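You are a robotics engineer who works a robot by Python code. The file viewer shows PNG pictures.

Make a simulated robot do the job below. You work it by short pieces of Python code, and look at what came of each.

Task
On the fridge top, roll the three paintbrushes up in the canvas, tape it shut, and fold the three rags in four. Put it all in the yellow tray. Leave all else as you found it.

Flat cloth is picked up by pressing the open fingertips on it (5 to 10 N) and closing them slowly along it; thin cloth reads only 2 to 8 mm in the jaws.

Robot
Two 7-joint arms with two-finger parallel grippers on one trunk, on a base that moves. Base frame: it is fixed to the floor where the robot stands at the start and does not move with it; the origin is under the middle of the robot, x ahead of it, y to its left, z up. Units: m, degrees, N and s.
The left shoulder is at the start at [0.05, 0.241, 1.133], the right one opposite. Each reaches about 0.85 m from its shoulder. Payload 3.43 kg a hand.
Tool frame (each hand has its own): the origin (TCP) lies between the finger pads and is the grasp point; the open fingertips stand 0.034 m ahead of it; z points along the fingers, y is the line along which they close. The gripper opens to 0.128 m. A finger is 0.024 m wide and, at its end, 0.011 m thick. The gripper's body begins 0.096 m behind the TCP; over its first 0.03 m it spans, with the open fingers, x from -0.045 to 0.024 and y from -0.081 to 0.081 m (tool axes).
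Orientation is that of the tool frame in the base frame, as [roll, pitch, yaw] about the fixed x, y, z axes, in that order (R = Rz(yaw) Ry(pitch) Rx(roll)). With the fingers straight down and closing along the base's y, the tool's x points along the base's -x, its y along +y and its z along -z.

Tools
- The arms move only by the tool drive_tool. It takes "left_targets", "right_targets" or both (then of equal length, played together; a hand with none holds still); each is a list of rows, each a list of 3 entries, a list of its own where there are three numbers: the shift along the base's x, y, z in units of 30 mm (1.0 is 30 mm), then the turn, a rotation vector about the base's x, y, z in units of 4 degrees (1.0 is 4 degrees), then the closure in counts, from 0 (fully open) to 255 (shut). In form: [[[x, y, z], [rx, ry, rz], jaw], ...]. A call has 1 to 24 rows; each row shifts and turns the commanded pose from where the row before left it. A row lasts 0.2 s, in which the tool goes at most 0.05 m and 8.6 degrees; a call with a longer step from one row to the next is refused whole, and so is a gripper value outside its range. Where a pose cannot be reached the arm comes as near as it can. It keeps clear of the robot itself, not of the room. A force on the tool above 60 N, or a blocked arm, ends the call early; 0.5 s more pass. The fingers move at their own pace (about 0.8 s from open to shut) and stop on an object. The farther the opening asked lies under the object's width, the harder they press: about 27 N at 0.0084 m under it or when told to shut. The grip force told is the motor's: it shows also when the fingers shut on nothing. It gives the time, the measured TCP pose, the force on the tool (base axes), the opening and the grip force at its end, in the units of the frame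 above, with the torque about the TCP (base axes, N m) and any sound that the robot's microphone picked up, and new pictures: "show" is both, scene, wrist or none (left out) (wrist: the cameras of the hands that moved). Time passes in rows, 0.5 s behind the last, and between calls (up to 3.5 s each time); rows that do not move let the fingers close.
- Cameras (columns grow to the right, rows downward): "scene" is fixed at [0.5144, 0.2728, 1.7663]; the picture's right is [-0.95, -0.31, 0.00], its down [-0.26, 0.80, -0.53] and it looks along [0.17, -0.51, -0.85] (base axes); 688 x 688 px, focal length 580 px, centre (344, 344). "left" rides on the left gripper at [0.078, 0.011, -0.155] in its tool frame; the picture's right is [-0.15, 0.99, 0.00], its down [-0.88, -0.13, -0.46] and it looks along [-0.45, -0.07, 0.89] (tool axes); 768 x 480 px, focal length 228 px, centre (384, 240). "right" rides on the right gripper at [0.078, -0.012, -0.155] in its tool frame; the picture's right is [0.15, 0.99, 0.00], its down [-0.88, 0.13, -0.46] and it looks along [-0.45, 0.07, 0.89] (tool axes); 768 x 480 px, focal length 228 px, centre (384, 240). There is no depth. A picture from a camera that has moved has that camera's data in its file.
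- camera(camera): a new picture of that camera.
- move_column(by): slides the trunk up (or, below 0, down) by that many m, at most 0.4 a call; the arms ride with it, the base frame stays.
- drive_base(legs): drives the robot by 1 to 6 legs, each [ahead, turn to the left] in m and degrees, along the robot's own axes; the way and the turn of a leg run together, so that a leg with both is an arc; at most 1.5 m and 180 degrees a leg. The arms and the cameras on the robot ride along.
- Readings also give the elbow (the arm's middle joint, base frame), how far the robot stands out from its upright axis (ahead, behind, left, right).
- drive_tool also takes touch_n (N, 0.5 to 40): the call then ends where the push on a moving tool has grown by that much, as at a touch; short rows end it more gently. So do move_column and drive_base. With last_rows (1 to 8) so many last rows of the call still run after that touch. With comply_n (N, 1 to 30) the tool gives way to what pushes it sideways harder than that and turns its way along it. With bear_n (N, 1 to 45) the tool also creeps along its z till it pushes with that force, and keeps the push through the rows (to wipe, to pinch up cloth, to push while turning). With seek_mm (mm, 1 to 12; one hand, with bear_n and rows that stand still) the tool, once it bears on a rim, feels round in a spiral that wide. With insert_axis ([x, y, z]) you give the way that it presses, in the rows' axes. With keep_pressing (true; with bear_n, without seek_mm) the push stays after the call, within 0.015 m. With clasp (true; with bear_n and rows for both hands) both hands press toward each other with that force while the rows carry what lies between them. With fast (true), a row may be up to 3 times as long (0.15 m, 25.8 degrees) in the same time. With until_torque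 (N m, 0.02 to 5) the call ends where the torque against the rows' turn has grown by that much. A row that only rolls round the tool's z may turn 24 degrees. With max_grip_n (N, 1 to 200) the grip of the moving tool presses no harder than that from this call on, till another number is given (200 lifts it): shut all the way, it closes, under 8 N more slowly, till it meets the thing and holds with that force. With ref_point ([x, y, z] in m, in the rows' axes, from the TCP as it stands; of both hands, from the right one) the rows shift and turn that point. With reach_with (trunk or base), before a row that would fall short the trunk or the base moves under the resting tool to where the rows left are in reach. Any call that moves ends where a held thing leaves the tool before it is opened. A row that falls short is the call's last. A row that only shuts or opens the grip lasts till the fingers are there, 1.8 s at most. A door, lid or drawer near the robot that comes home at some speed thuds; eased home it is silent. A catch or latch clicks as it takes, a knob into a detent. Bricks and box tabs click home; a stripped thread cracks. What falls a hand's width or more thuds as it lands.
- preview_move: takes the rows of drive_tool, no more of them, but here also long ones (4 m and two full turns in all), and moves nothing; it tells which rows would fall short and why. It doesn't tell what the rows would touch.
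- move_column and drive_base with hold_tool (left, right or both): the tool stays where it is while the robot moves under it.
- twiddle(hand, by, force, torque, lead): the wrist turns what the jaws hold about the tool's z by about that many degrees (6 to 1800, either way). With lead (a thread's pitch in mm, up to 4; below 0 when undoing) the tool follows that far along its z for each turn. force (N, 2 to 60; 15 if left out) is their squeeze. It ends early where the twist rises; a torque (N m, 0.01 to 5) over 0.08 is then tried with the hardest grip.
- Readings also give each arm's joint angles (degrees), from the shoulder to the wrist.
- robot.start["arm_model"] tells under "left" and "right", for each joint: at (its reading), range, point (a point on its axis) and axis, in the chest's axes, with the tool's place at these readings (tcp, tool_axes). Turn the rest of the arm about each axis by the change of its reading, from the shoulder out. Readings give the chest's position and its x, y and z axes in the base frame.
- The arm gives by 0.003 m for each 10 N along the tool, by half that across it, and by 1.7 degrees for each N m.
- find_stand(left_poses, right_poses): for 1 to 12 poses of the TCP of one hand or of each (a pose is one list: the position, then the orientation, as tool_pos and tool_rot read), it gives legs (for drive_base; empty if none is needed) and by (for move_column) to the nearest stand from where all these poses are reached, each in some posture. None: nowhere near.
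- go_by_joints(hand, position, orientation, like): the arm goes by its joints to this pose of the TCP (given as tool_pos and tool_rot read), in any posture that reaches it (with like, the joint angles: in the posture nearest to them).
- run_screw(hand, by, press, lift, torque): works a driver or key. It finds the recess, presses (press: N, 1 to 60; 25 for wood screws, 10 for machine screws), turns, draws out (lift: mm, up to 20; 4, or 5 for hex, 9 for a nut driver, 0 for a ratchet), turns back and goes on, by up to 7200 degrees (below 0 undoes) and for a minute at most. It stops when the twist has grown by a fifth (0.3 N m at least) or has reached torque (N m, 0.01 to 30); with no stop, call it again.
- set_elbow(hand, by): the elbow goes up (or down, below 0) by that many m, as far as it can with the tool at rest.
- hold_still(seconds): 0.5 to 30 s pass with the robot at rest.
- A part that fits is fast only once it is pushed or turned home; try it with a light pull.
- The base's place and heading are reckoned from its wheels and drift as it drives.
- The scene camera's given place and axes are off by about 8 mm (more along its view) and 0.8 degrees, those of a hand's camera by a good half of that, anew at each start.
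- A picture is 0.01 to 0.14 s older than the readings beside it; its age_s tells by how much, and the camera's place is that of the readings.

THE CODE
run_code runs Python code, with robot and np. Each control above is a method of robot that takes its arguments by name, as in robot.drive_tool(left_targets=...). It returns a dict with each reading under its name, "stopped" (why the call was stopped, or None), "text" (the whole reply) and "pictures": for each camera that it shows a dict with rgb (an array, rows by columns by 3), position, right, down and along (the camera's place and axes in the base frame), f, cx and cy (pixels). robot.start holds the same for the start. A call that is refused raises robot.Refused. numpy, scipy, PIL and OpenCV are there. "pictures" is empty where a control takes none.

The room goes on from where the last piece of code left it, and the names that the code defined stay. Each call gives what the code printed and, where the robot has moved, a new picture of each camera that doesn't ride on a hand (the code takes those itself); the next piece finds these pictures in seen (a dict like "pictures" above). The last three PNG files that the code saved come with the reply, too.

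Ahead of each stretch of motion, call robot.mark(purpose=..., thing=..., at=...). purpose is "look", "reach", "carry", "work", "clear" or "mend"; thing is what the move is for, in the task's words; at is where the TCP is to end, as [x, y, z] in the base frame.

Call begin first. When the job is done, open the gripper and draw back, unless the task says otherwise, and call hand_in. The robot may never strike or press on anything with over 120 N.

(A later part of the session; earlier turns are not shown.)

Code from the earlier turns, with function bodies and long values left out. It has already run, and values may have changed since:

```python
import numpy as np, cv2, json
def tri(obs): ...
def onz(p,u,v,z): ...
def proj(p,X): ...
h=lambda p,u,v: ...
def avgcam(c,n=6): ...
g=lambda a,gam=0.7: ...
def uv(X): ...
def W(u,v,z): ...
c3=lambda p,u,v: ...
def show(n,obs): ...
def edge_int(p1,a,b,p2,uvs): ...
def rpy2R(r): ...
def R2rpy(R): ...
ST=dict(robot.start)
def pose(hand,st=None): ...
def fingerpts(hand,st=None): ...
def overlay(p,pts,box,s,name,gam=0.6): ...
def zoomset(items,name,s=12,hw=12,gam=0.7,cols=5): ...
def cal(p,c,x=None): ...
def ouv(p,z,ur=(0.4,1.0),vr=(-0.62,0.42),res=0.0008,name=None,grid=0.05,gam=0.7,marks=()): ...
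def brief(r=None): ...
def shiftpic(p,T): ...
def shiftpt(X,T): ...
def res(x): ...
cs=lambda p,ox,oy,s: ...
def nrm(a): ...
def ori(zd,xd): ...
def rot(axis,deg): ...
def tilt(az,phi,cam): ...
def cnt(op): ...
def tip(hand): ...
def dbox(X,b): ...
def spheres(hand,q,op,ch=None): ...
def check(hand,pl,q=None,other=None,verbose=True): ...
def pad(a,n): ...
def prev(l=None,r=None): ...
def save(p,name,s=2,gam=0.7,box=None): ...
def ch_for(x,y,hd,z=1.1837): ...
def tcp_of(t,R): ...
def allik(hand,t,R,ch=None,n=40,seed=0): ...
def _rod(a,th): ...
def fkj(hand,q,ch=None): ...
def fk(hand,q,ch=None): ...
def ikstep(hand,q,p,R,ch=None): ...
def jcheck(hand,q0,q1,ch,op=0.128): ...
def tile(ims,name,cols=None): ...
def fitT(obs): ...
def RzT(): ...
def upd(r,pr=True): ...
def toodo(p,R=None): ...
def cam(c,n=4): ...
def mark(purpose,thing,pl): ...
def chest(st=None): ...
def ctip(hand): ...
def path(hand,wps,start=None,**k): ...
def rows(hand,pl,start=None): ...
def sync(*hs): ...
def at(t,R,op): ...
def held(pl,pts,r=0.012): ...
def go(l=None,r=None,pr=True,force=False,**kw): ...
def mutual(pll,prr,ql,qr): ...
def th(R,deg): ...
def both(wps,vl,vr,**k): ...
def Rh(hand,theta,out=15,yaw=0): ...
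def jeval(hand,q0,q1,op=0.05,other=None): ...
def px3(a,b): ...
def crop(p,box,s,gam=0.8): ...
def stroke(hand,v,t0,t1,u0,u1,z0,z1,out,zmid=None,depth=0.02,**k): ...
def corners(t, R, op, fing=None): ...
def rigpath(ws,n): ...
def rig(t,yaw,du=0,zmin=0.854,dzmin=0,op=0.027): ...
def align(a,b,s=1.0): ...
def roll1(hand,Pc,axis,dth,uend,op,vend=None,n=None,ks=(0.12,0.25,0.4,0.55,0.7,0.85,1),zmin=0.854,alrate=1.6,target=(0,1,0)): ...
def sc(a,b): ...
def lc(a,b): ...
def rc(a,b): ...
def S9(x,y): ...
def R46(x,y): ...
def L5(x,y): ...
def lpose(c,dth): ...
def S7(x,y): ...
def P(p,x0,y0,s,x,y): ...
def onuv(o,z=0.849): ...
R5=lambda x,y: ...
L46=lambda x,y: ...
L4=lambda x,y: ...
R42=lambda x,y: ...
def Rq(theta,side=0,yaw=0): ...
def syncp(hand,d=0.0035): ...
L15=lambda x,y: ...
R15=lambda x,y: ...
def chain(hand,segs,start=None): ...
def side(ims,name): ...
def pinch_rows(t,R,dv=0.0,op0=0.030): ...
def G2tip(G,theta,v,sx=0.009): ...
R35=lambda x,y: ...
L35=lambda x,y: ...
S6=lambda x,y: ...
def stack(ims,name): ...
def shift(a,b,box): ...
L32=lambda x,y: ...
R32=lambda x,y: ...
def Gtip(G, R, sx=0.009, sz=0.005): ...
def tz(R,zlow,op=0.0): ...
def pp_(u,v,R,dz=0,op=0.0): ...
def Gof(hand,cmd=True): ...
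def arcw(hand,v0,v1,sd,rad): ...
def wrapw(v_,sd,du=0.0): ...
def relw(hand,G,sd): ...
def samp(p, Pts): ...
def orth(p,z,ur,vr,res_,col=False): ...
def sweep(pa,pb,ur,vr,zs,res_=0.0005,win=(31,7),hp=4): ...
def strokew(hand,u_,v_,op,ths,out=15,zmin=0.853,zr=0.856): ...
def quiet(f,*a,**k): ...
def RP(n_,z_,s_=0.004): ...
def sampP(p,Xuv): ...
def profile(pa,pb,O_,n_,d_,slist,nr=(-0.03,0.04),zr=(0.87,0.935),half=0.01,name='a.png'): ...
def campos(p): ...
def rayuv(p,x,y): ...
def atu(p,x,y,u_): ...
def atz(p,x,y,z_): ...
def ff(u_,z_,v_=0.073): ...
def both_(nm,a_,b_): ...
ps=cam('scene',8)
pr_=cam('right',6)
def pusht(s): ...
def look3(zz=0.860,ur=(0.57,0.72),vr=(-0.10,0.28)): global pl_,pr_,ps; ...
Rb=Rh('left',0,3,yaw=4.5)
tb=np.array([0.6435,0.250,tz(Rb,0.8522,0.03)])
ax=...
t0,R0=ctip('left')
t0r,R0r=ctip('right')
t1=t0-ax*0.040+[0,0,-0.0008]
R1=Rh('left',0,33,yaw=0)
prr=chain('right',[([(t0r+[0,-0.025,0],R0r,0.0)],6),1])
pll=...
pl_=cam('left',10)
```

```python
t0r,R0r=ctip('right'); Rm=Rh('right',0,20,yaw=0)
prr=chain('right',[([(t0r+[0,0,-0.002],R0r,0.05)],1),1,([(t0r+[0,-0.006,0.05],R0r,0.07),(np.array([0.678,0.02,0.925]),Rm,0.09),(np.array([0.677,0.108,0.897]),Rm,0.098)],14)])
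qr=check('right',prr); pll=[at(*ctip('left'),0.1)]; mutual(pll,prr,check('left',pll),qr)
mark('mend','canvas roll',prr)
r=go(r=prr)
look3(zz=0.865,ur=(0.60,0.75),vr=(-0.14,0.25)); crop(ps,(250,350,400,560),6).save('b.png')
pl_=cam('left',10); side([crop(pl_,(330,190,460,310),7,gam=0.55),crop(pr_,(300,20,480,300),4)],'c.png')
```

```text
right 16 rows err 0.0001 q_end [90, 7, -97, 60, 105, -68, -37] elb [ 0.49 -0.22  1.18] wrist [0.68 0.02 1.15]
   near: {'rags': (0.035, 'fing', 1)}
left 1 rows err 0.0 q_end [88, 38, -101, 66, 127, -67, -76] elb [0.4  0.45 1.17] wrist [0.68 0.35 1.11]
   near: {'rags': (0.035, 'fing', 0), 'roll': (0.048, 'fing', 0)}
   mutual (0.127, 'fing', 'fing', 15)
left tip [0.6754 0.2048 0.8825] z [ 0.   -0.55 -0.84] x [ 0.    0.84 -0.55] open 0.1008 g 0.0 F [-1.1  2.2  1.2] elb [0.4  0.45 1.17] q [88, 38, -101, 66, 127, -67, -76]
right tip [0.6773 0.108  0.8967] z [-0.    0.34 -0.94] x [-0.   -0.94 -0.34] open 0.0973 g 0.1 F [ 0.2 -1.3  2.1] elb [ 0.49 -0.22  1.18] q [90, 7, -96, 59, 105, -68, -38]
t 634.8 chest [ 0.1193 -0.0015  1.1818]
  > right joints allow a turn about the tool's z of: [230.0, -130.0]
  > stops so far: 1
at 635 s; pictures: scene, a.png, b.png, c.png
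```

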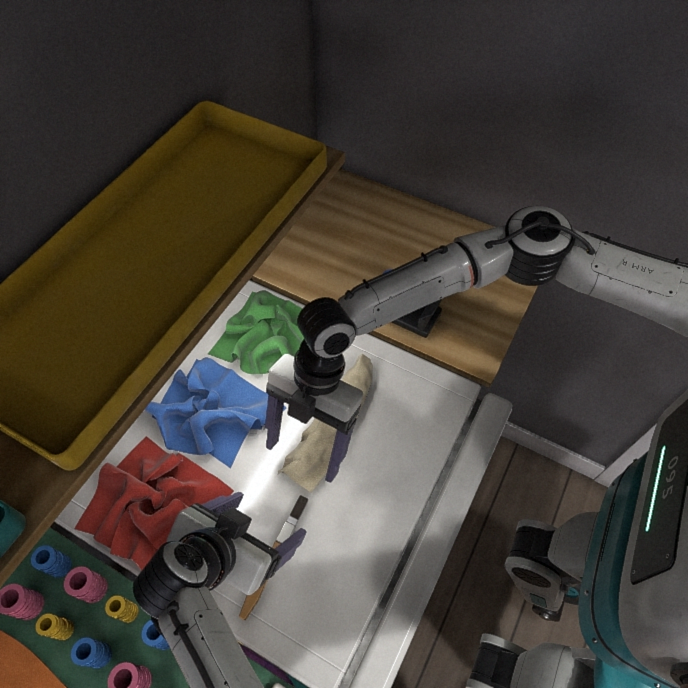

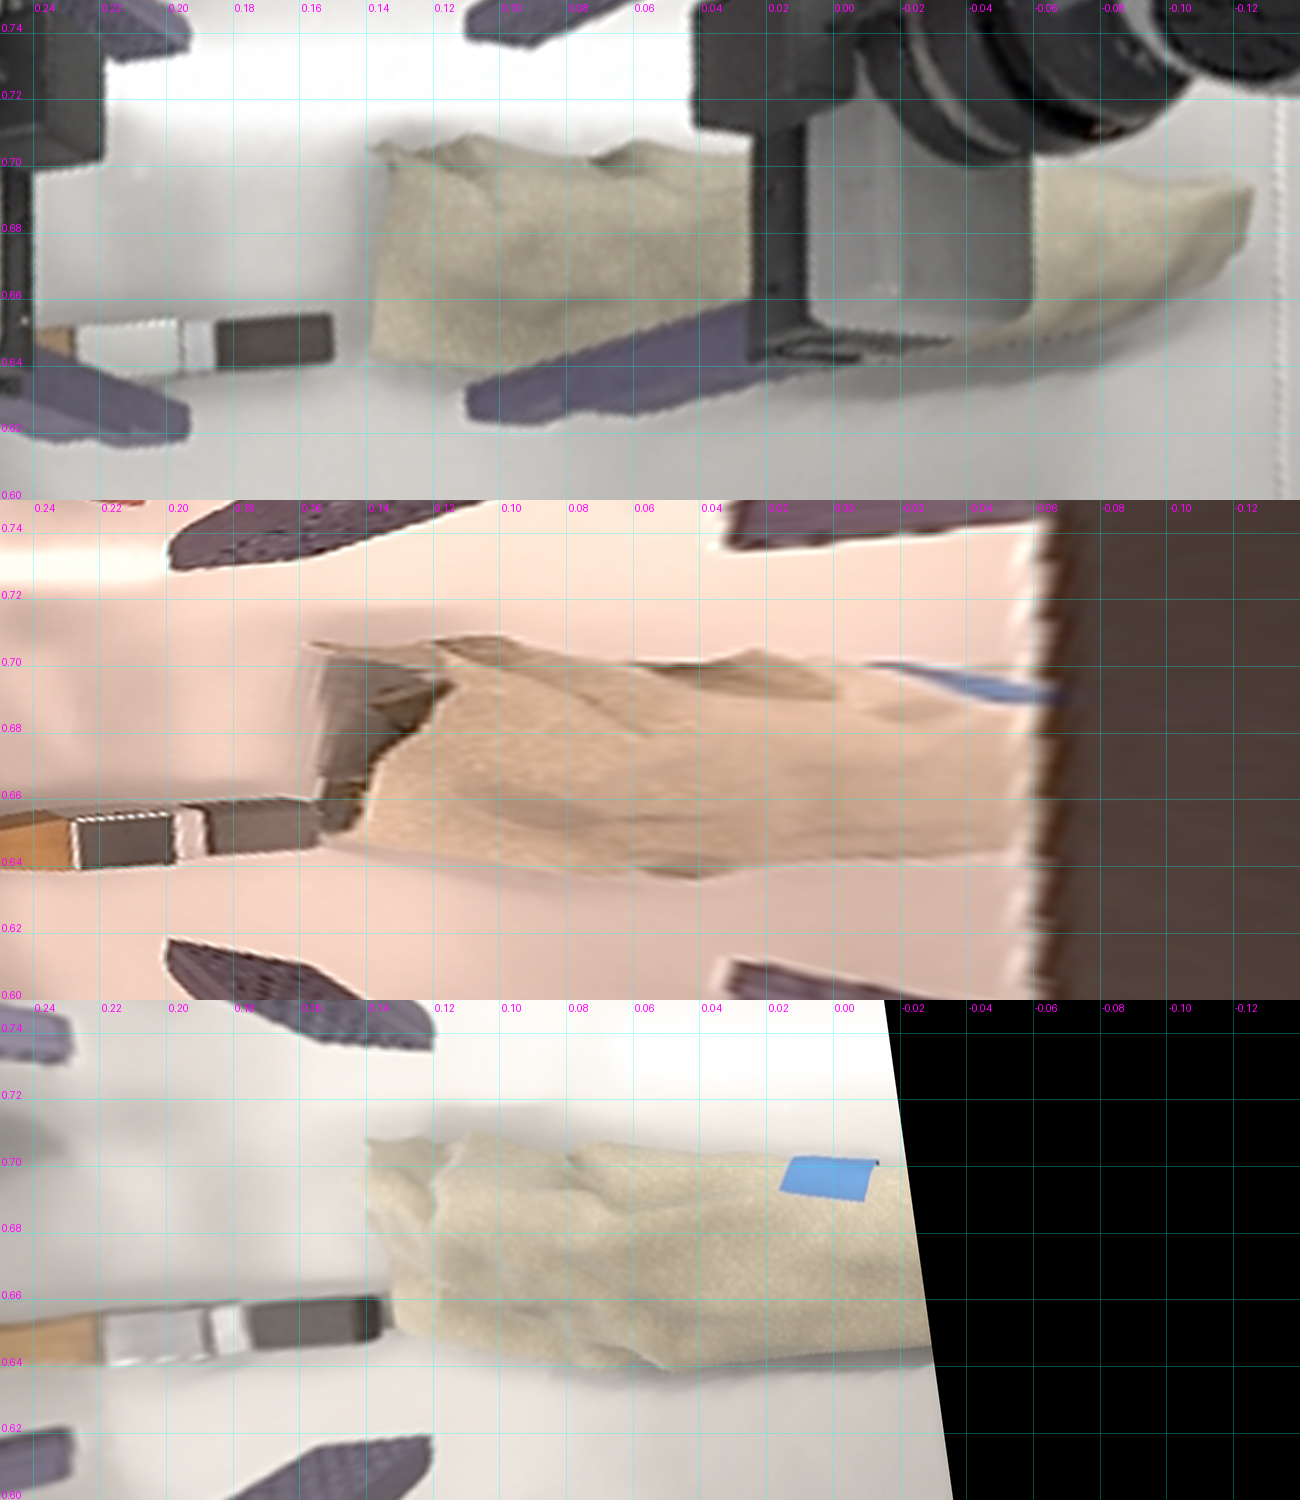

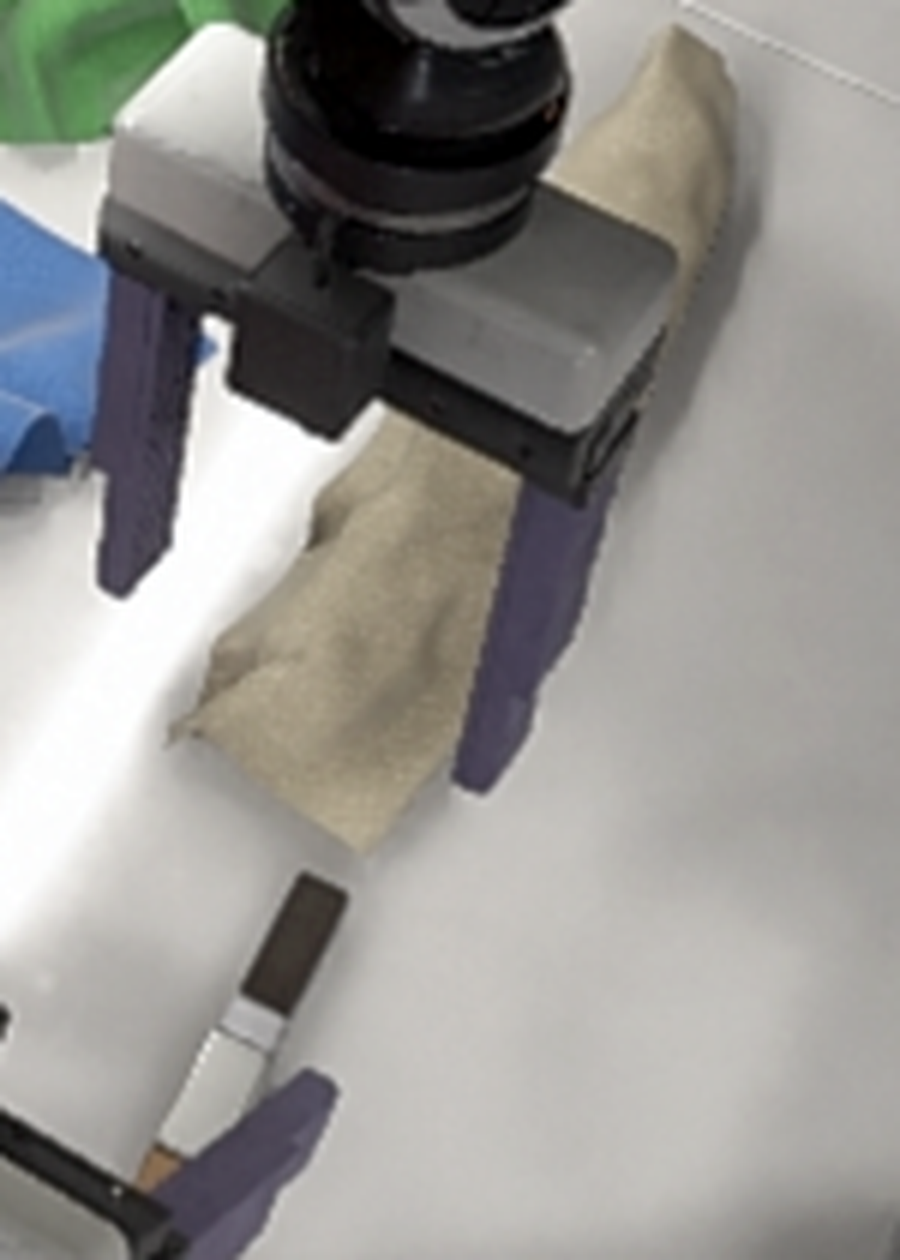

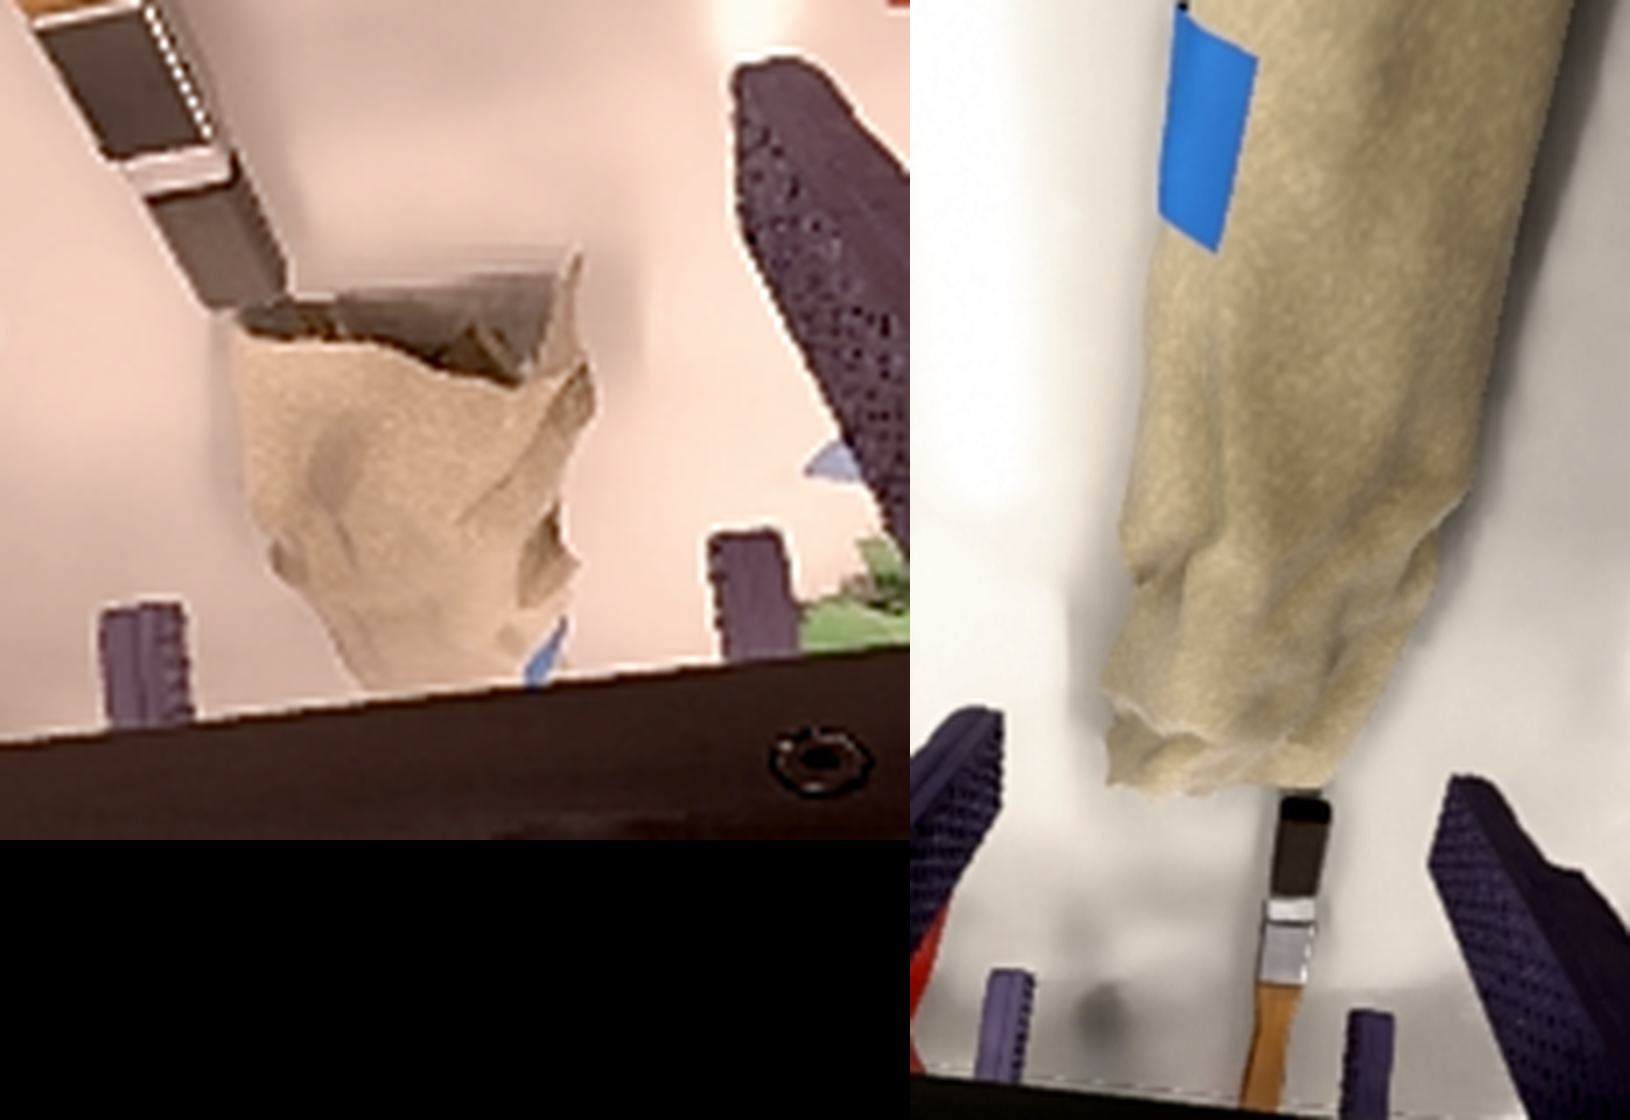

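```python
Rm=Rh('right',0,14,yaw=0)
tm=np.array([0.674,0.117,tz(Rm,0.8518,0.09)]); print(tm)
prr=chain('right',[([(tm+[0,-0.002,0.012],Rm,0.092),(tm,Rm,0.090)],6),([(tm+[-0.003,0,0],Rm,0.040)],6),2])
mark('mend','canvas roll',prr)
r=go(r=prr,max_grip_n=9)
def look_m():
    global pl_,pr_
    look3(zz=0.865,ur=(0.61,0.74),vr=(-0.14,0.25)); crop(ps,(250,400,370,540),8).save('b.png')
    pl_=cam('left',10); side([crop(pl_,(340,200,450,310),9,gam=0.5),crop(pr_,(320,120,460,300),5)],'c.png')
look_m()
```

```text
[0.674      0.117      0.85470306]
left tip [0.6754 0.2049 0.8824] z [ 0.   -0.55 -0.84] x [ 0.    0.84 -0.55] open 0.1008 g 0.0 F [-1.3  1.8  1. ] elb [0.4  0.45 1.17] q [88, 38, -101, 66, 127, -67, -76]
right tip [0.6715 0.1171 0.8547] z [-0.    0.24 -0.97] x [ 0.   -0.97 -0.24] open 0.0396 g 0.1 F [-0.8  0.3  1.5] elb [ 0.49 -0.18  1.16] q [88, 0, -100, 53, 103, -69, -36]
t 640.7 chest [ 0.1193 -0.0015  1.1803]
  > right joints allow a turn about the tool's z of: [210.0, -130.0]
  > stops so far: 1
at 641 s; pictures: scene, a.png, b.png, c.png
```

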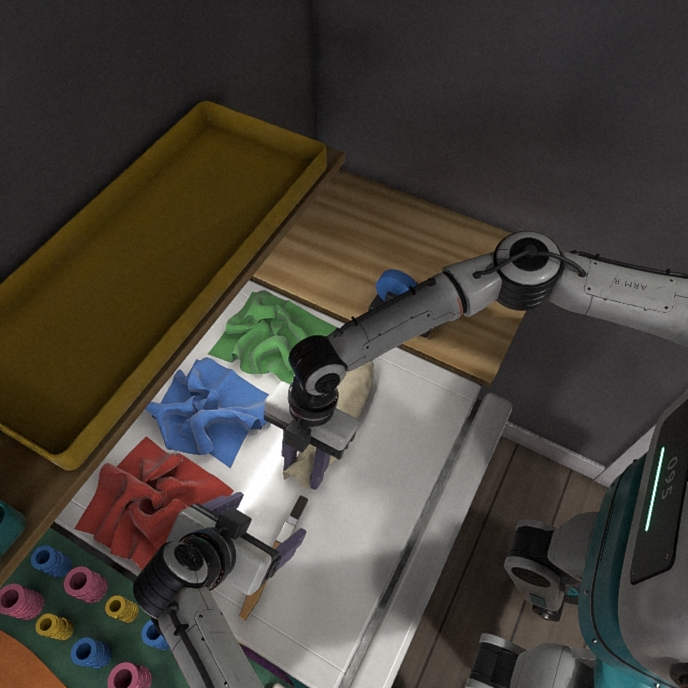

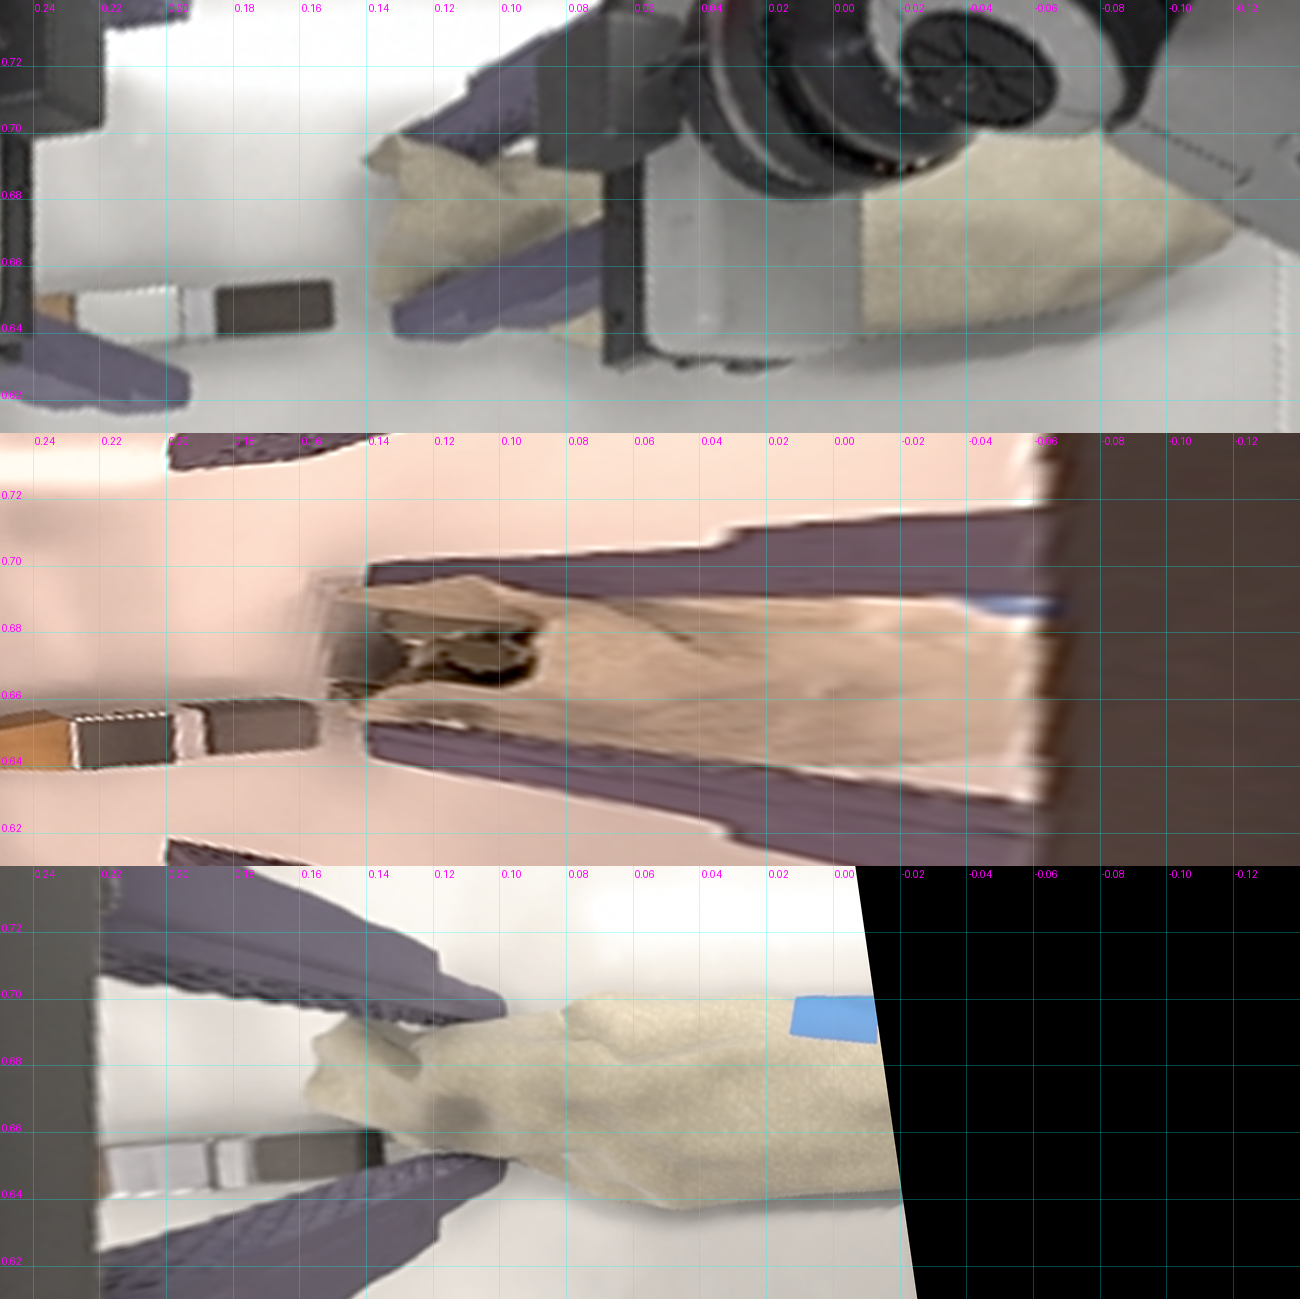

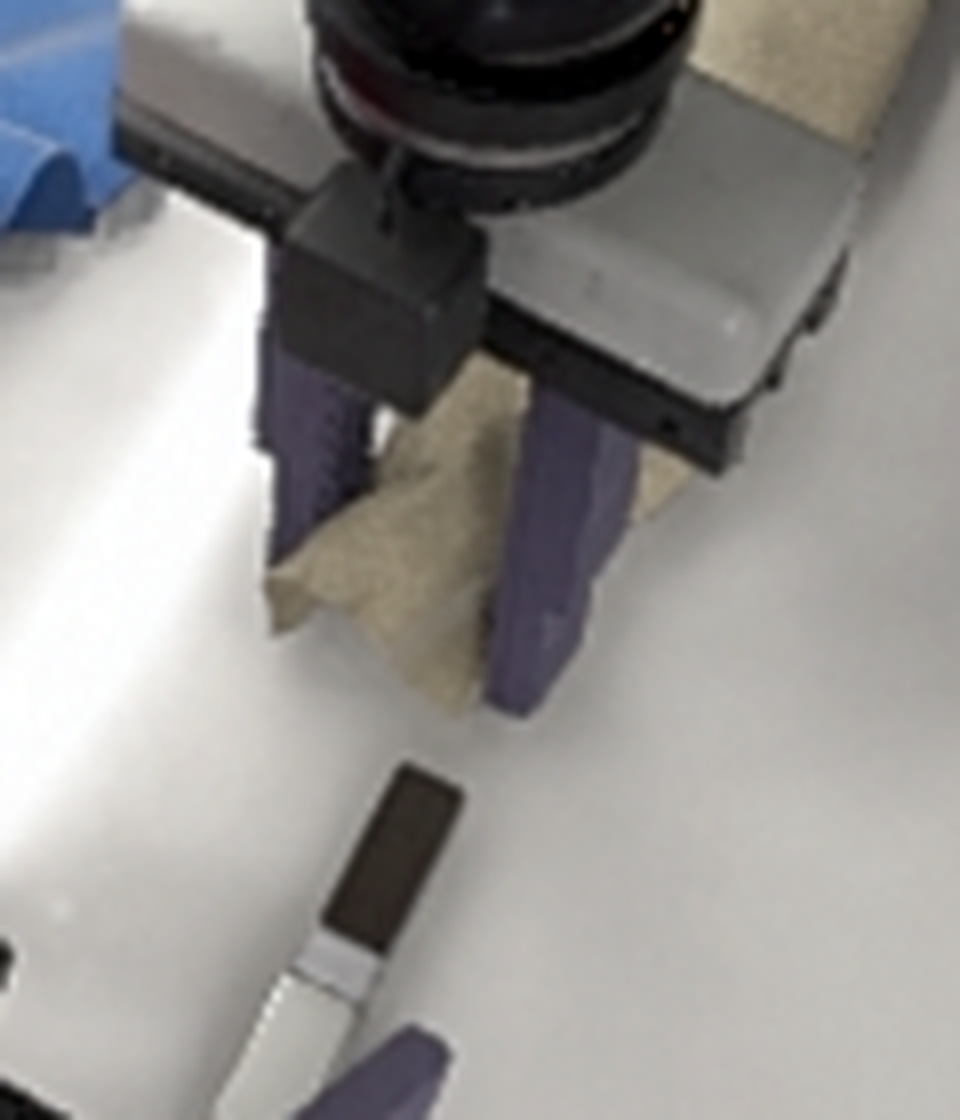

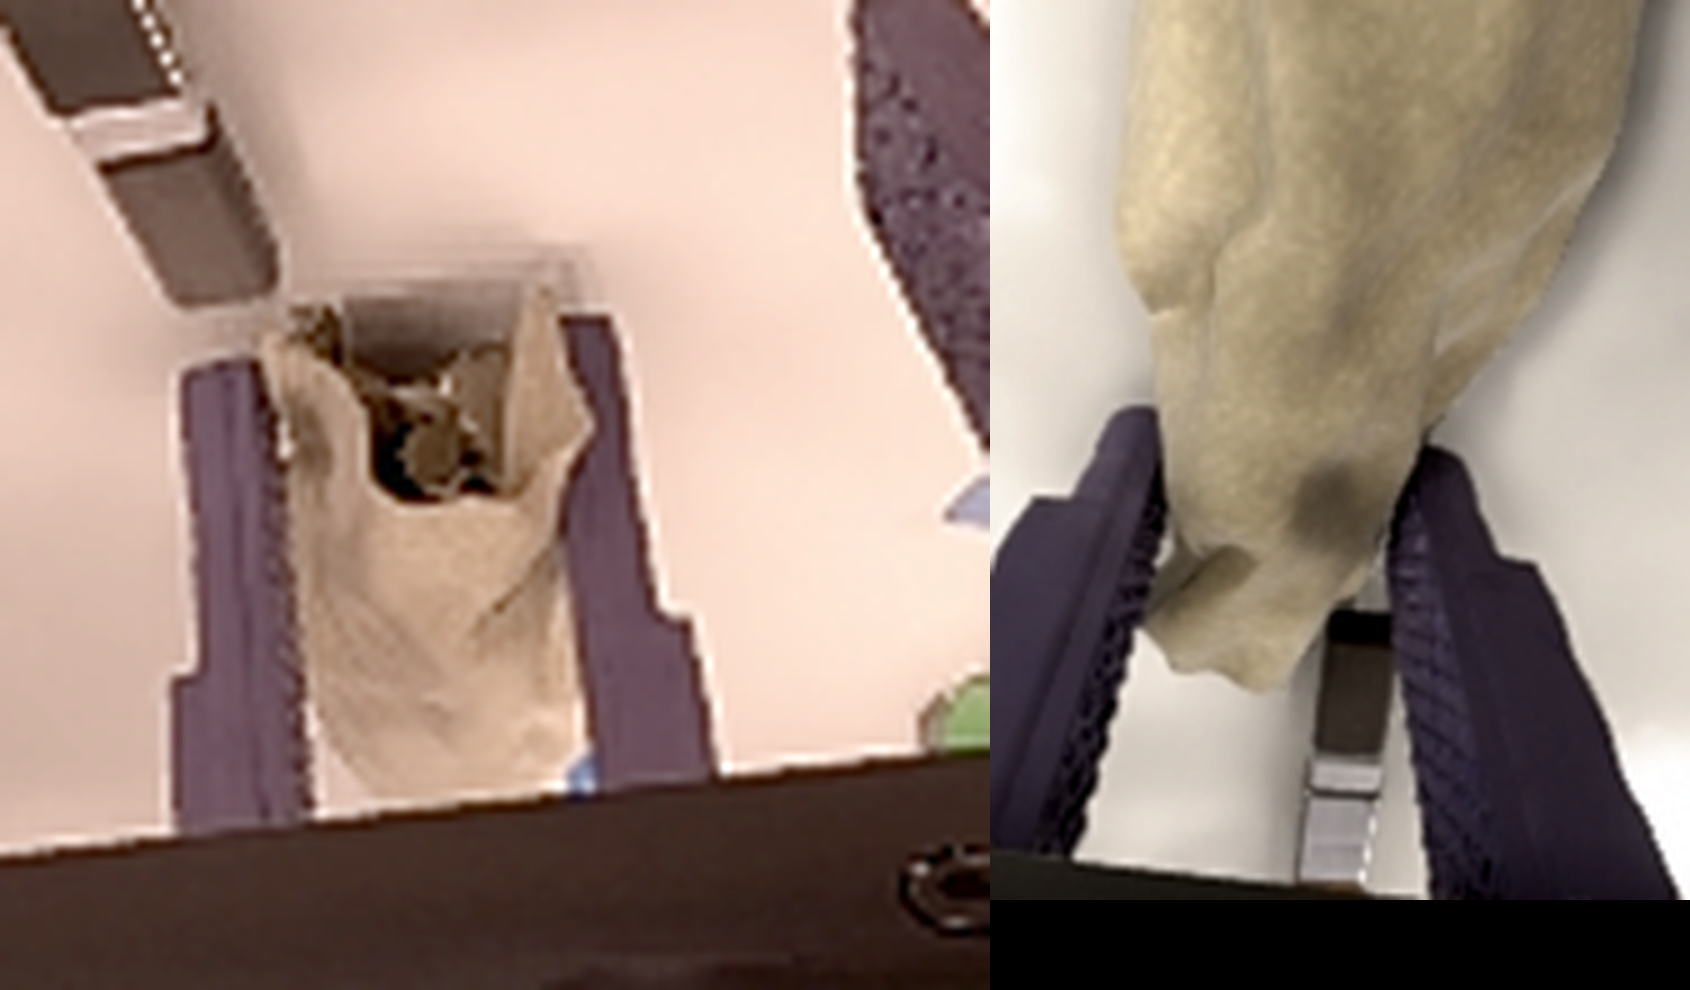

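```python
t0r,R0r=ctip('right'); t0,R0=ctip('left')
Rf=Rh('right',0,25,yaw=4)
tf=np.array([0.6475,0.207,tz(Rf,0.8520,0.03)]); print(tf)
Rw=Rh('left',0,25,yaw=0)
pll=chain('left',[([(np.array([0.665,0.325,0.925]),Rw,0.08)],7),1])
prr=chain('right',[([(t0r+[0.001,0,0],R0r,0.075)],2),1,([(t0r+[0,0.004,0.045],R0r,0.07),(tf+[0,-0.012,0.03],Rf,0.045)],10),1])
ql=check('left',pll); qr=check('right',prr); mutual(pll,prr,ql,qr)
mark('mend','paintbrush',prr)
r=go(l=pll,r=prr,max_grip_n=200)
look3(zz=0.860,ur=(0.61,0.74),vr=(-0.14,0.35)); crop(ps,(230,400,370,640),5).save('b.png')
side([crop(pl_,(320,160,470,310),6),crop(pr_,(320,20,460,300),4)],'c.png')
```

```text
[0.6475     0.207      0.85707142]
left 8 rows err 0.0001 q_end [96, 46, -104, 63, 123, -79, -81] elb [0.37 0.49 1.2 ] wrist [0.66 0.44 1.17]
   near: {'rags': (0.038, 'fing', 0)}
right 14 rows err 0.0001 q_end [87, -2, -95, 54, 106, -64, -39] elb [ 0.49 -0.17  1.16] wrist [0.66 0.08 1.13]
   near: {'rags': (0.031, 'fing', 2), 'roll': (0.026, 'fing', 2)}
   mutual (0.121, 'fing', 'fing', 0)
left tip [0.6654 0.3252 0.9251] z [ 0.   -0.42 -0.91] x [-0.    0.91 -0.42] open 0.0798 g 0.1 F [-1.1  1.   0.4] elb [0.37 0.49 1.2 ] q [95, 46, -102, 63, 122, -79, -80]
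right tip [0.647  0.1954 0.8866] z [-0.03  0.42 -0.91] x [ 0.06 -0.91 -0.42] open 0.0466 g 0.1 F [ 0.5 -0.9  2.2] elb [ 0.49 -0.17  1.16] q [87, -3, -95, 54, 105, -64, -38]
t 643.8 chest [ 0.1193 -0.0014  1.181 ]
  > left joints allow a turn about the tool's z of: [90.0, -260.0]
  > right joints allow a turn about the tool's z of: [220.0, -130.0]
  > stops so far: 1
at 644 s; pictures: scene, a.png, b.png, c.png
```

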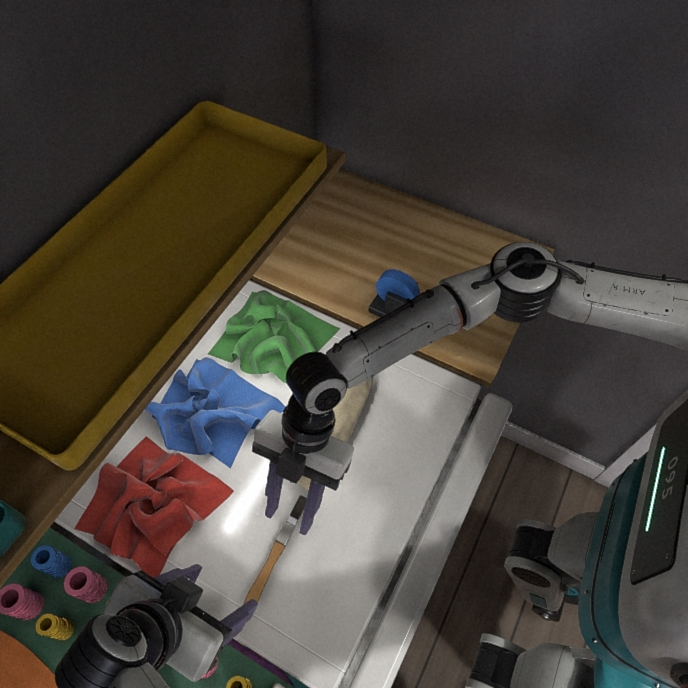

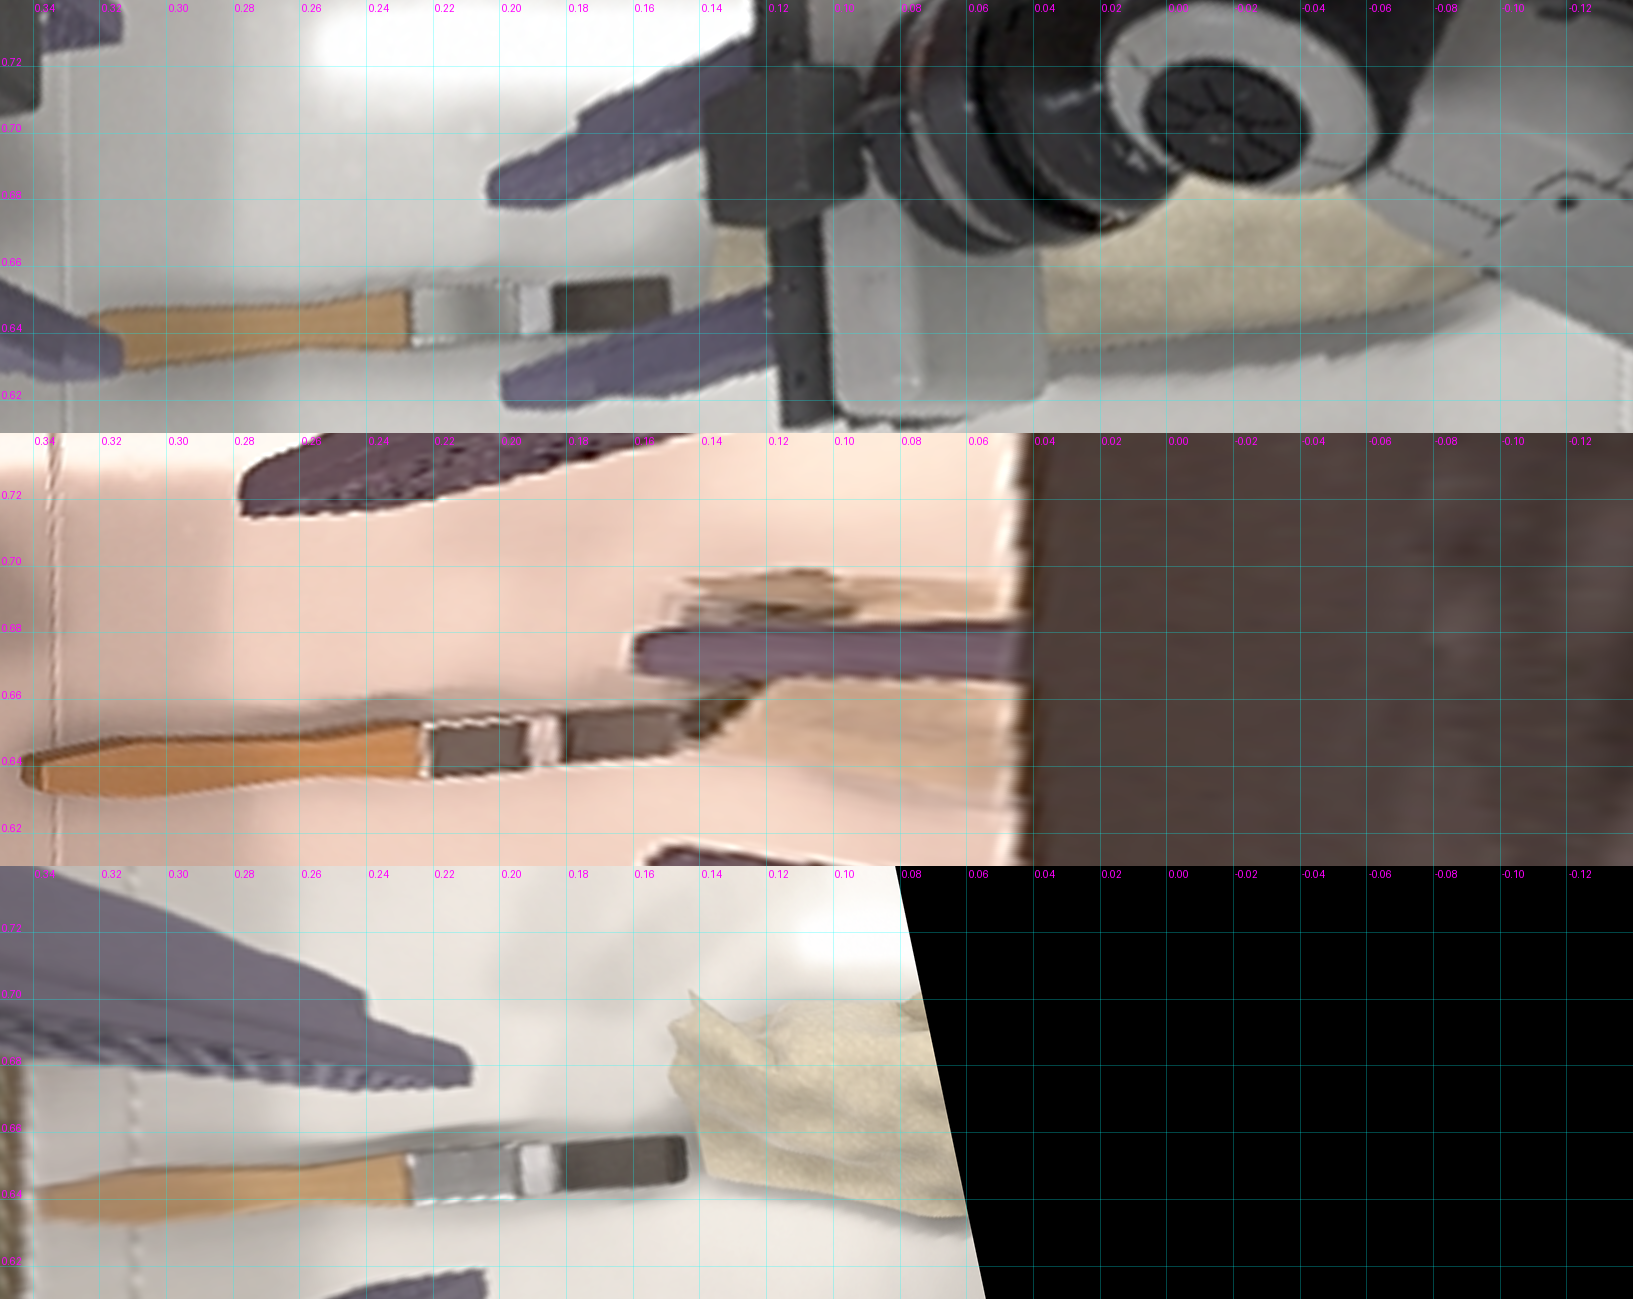

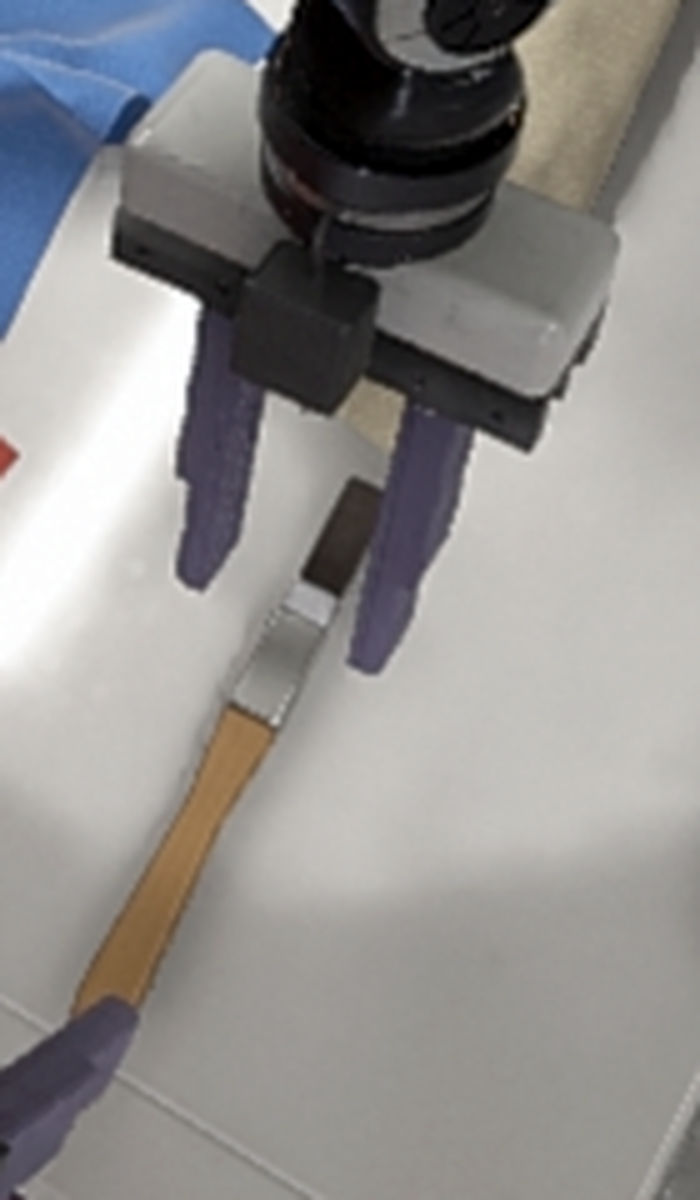

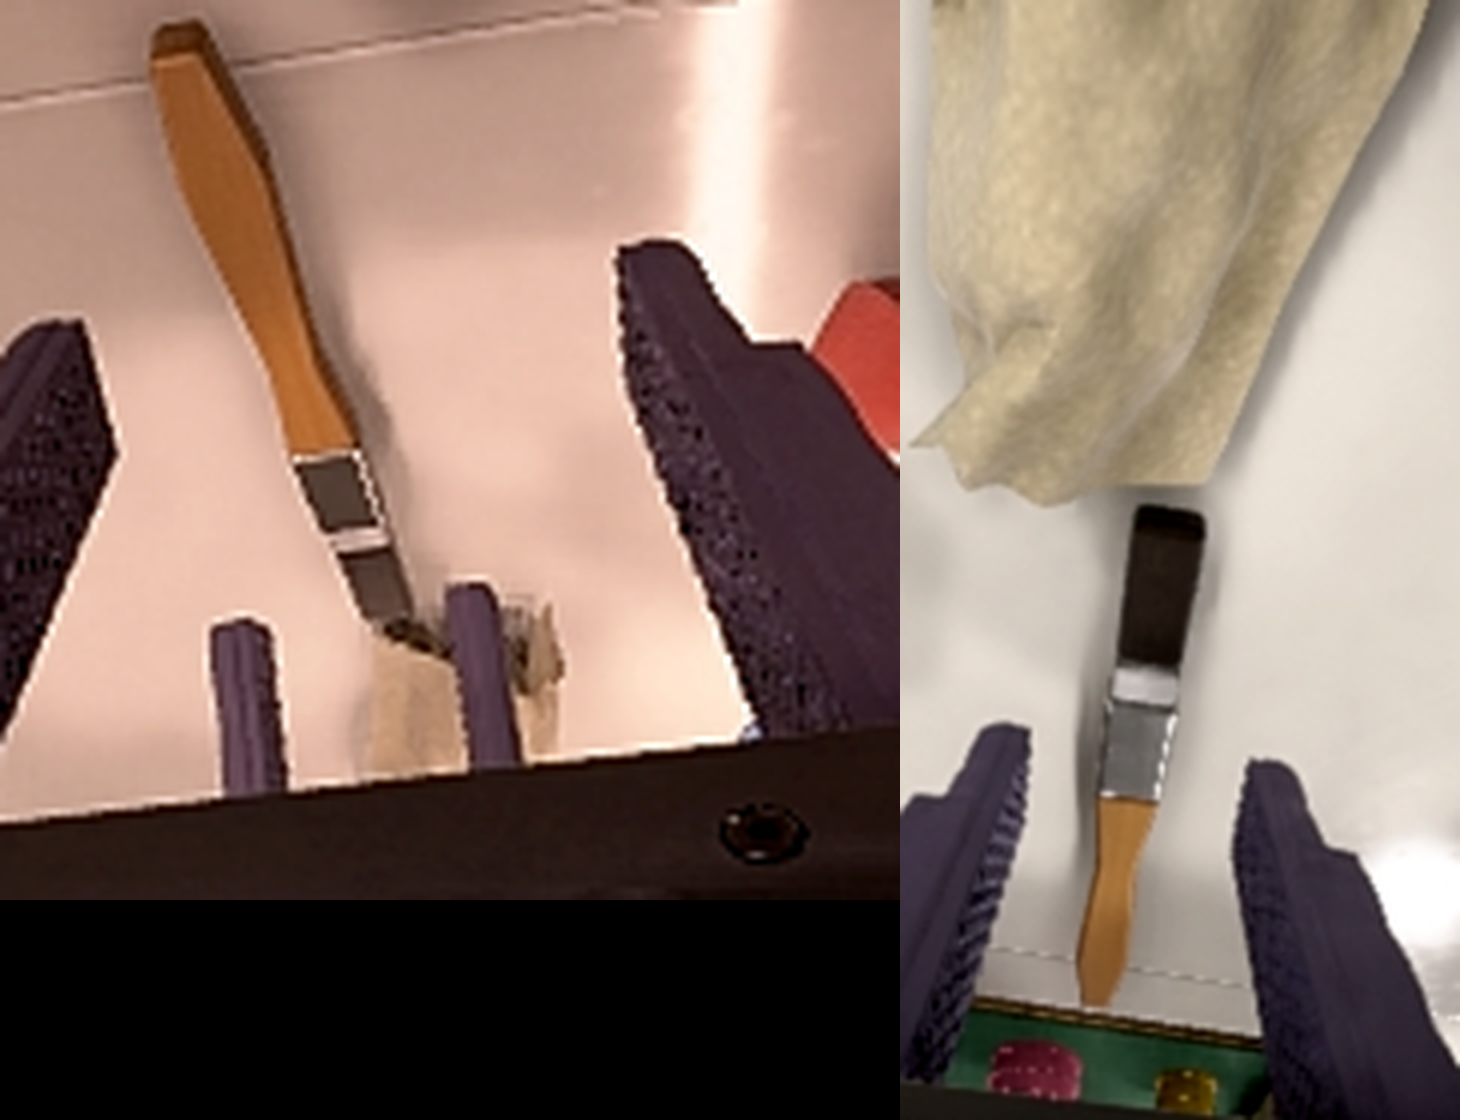

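```python
tf=np.array([0.6475,0.207,0.8573])
prr=chain('right',[([(tf,Rf,0.036)],5),([(tf,Rf,0.0)],1),2])
mark('mend','paintbrush',prr)
r=go(r=prr,max_grip_n=200)
if 0.012<ST['right_opening']<0.022:
    Rg=Rh('left',0,12,yaw=0)
    prr=chain('right',[([(tf+[-0.012,0,0.018],Rf,0.0),(np.array([0.595,0.12,0.885]),Rf,0.0),(np.array([0.595,-0.06,0.885]),Rf,0.0)],16)])
    pll=chain('left',[([(ctip('left')[0],Rw,0.08)],4),([(np.array([0.672,0.14,0.90]),Rg,0.085)],12)])
    ql=check('left',pll); qr=check('right',prr); mutual(pll,prr,ql,qr)
    mark('mend','paintbrush',prr)
    r=go(l=pll,r=prr)
look3(zz=0.865,ur=(0.57,0.72),vr=(-0.16,0.22)); crop(ps,(260,350,420,540),6).save('b.png')
side([crop(pl_,(320,160,470,310),6),crop(pr_,(220,120,460,300),4)],'c.png')
```

```text
left tip [0.6655 0.3252 0.925 ] z [ 0.   -0.42 -0.91] x [-0.    0.91 -0.42] open 0.0798 g 0.0 F [-1.   1.   0.4] elb [0.37 0.49 1.2 ] q [95, 46, -102, 63, 122, -79, -80]
right tip [0.6475 0.2069 0.8568] z [-0.03  0.42 -0.91] x [ 0.06 -0.91 -0.42] open 0.0169 g 26.9 F [-0.7 -1.8  1.2] elb [ 0.48 -0.15  1.14] q [83, -6, -95, 48, 104, -63, -41]
t 645.9 chest [ 0.1193 -0.0015  1.181 ]
  > right joints allow a turn about the tool's z of: [220.0, -130.0]
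  > stops so far: 1
left 16 rows err 0.0001 q_end [98, 22, -108, 70, 112, -71, -50] elb [0.44 0.38 1.22] wrist [0.67 0.2  1.16]
   near: {}
right 16 rows err 0.0001 q_end [88, 46, -97, 99, 104, -63, -42] elb [ 0.42 -0.41  1.17] wrist [ 0.6  -0.17  1.13]
   near: {'roll': (0.032, 'fing', 0)}
   mutual (0.152, 'fing', 'fing', 1)
left tip [0.6716 0.1401 0.8998] z [-0.   -0.21 -0.98] x [ 0.    0.98 -0.21] open 0.0858 g 0.0 F [-1.1  1.6  0.8] elb [0.44 0.38 1.22] q [99, 22, -109, 70, 113, -71, -51]
right tip [ 0.5947 -0.0602  0.8842] z [-0.03  0.42 -0.91] x [ 0.06 -0.91 -0.42] open 0.0169 g 27.6 F [-0.1 -0.7  0.9] elb [ 0.42 -0.41  1.18] q [89, 46, -99, 99, 105, -62, -42]
t 649.6 chest [ 0.1194 -0.0014  1.1811]
  > left joints allow a turn about the tool's z of: [120.0, -240.0]
  > right joints allow a turn about the tool's z of: [240.0, -130.0]
  > stops so far: 1
at 650 s; pictures: scene, a.png, b.png, c.png
```

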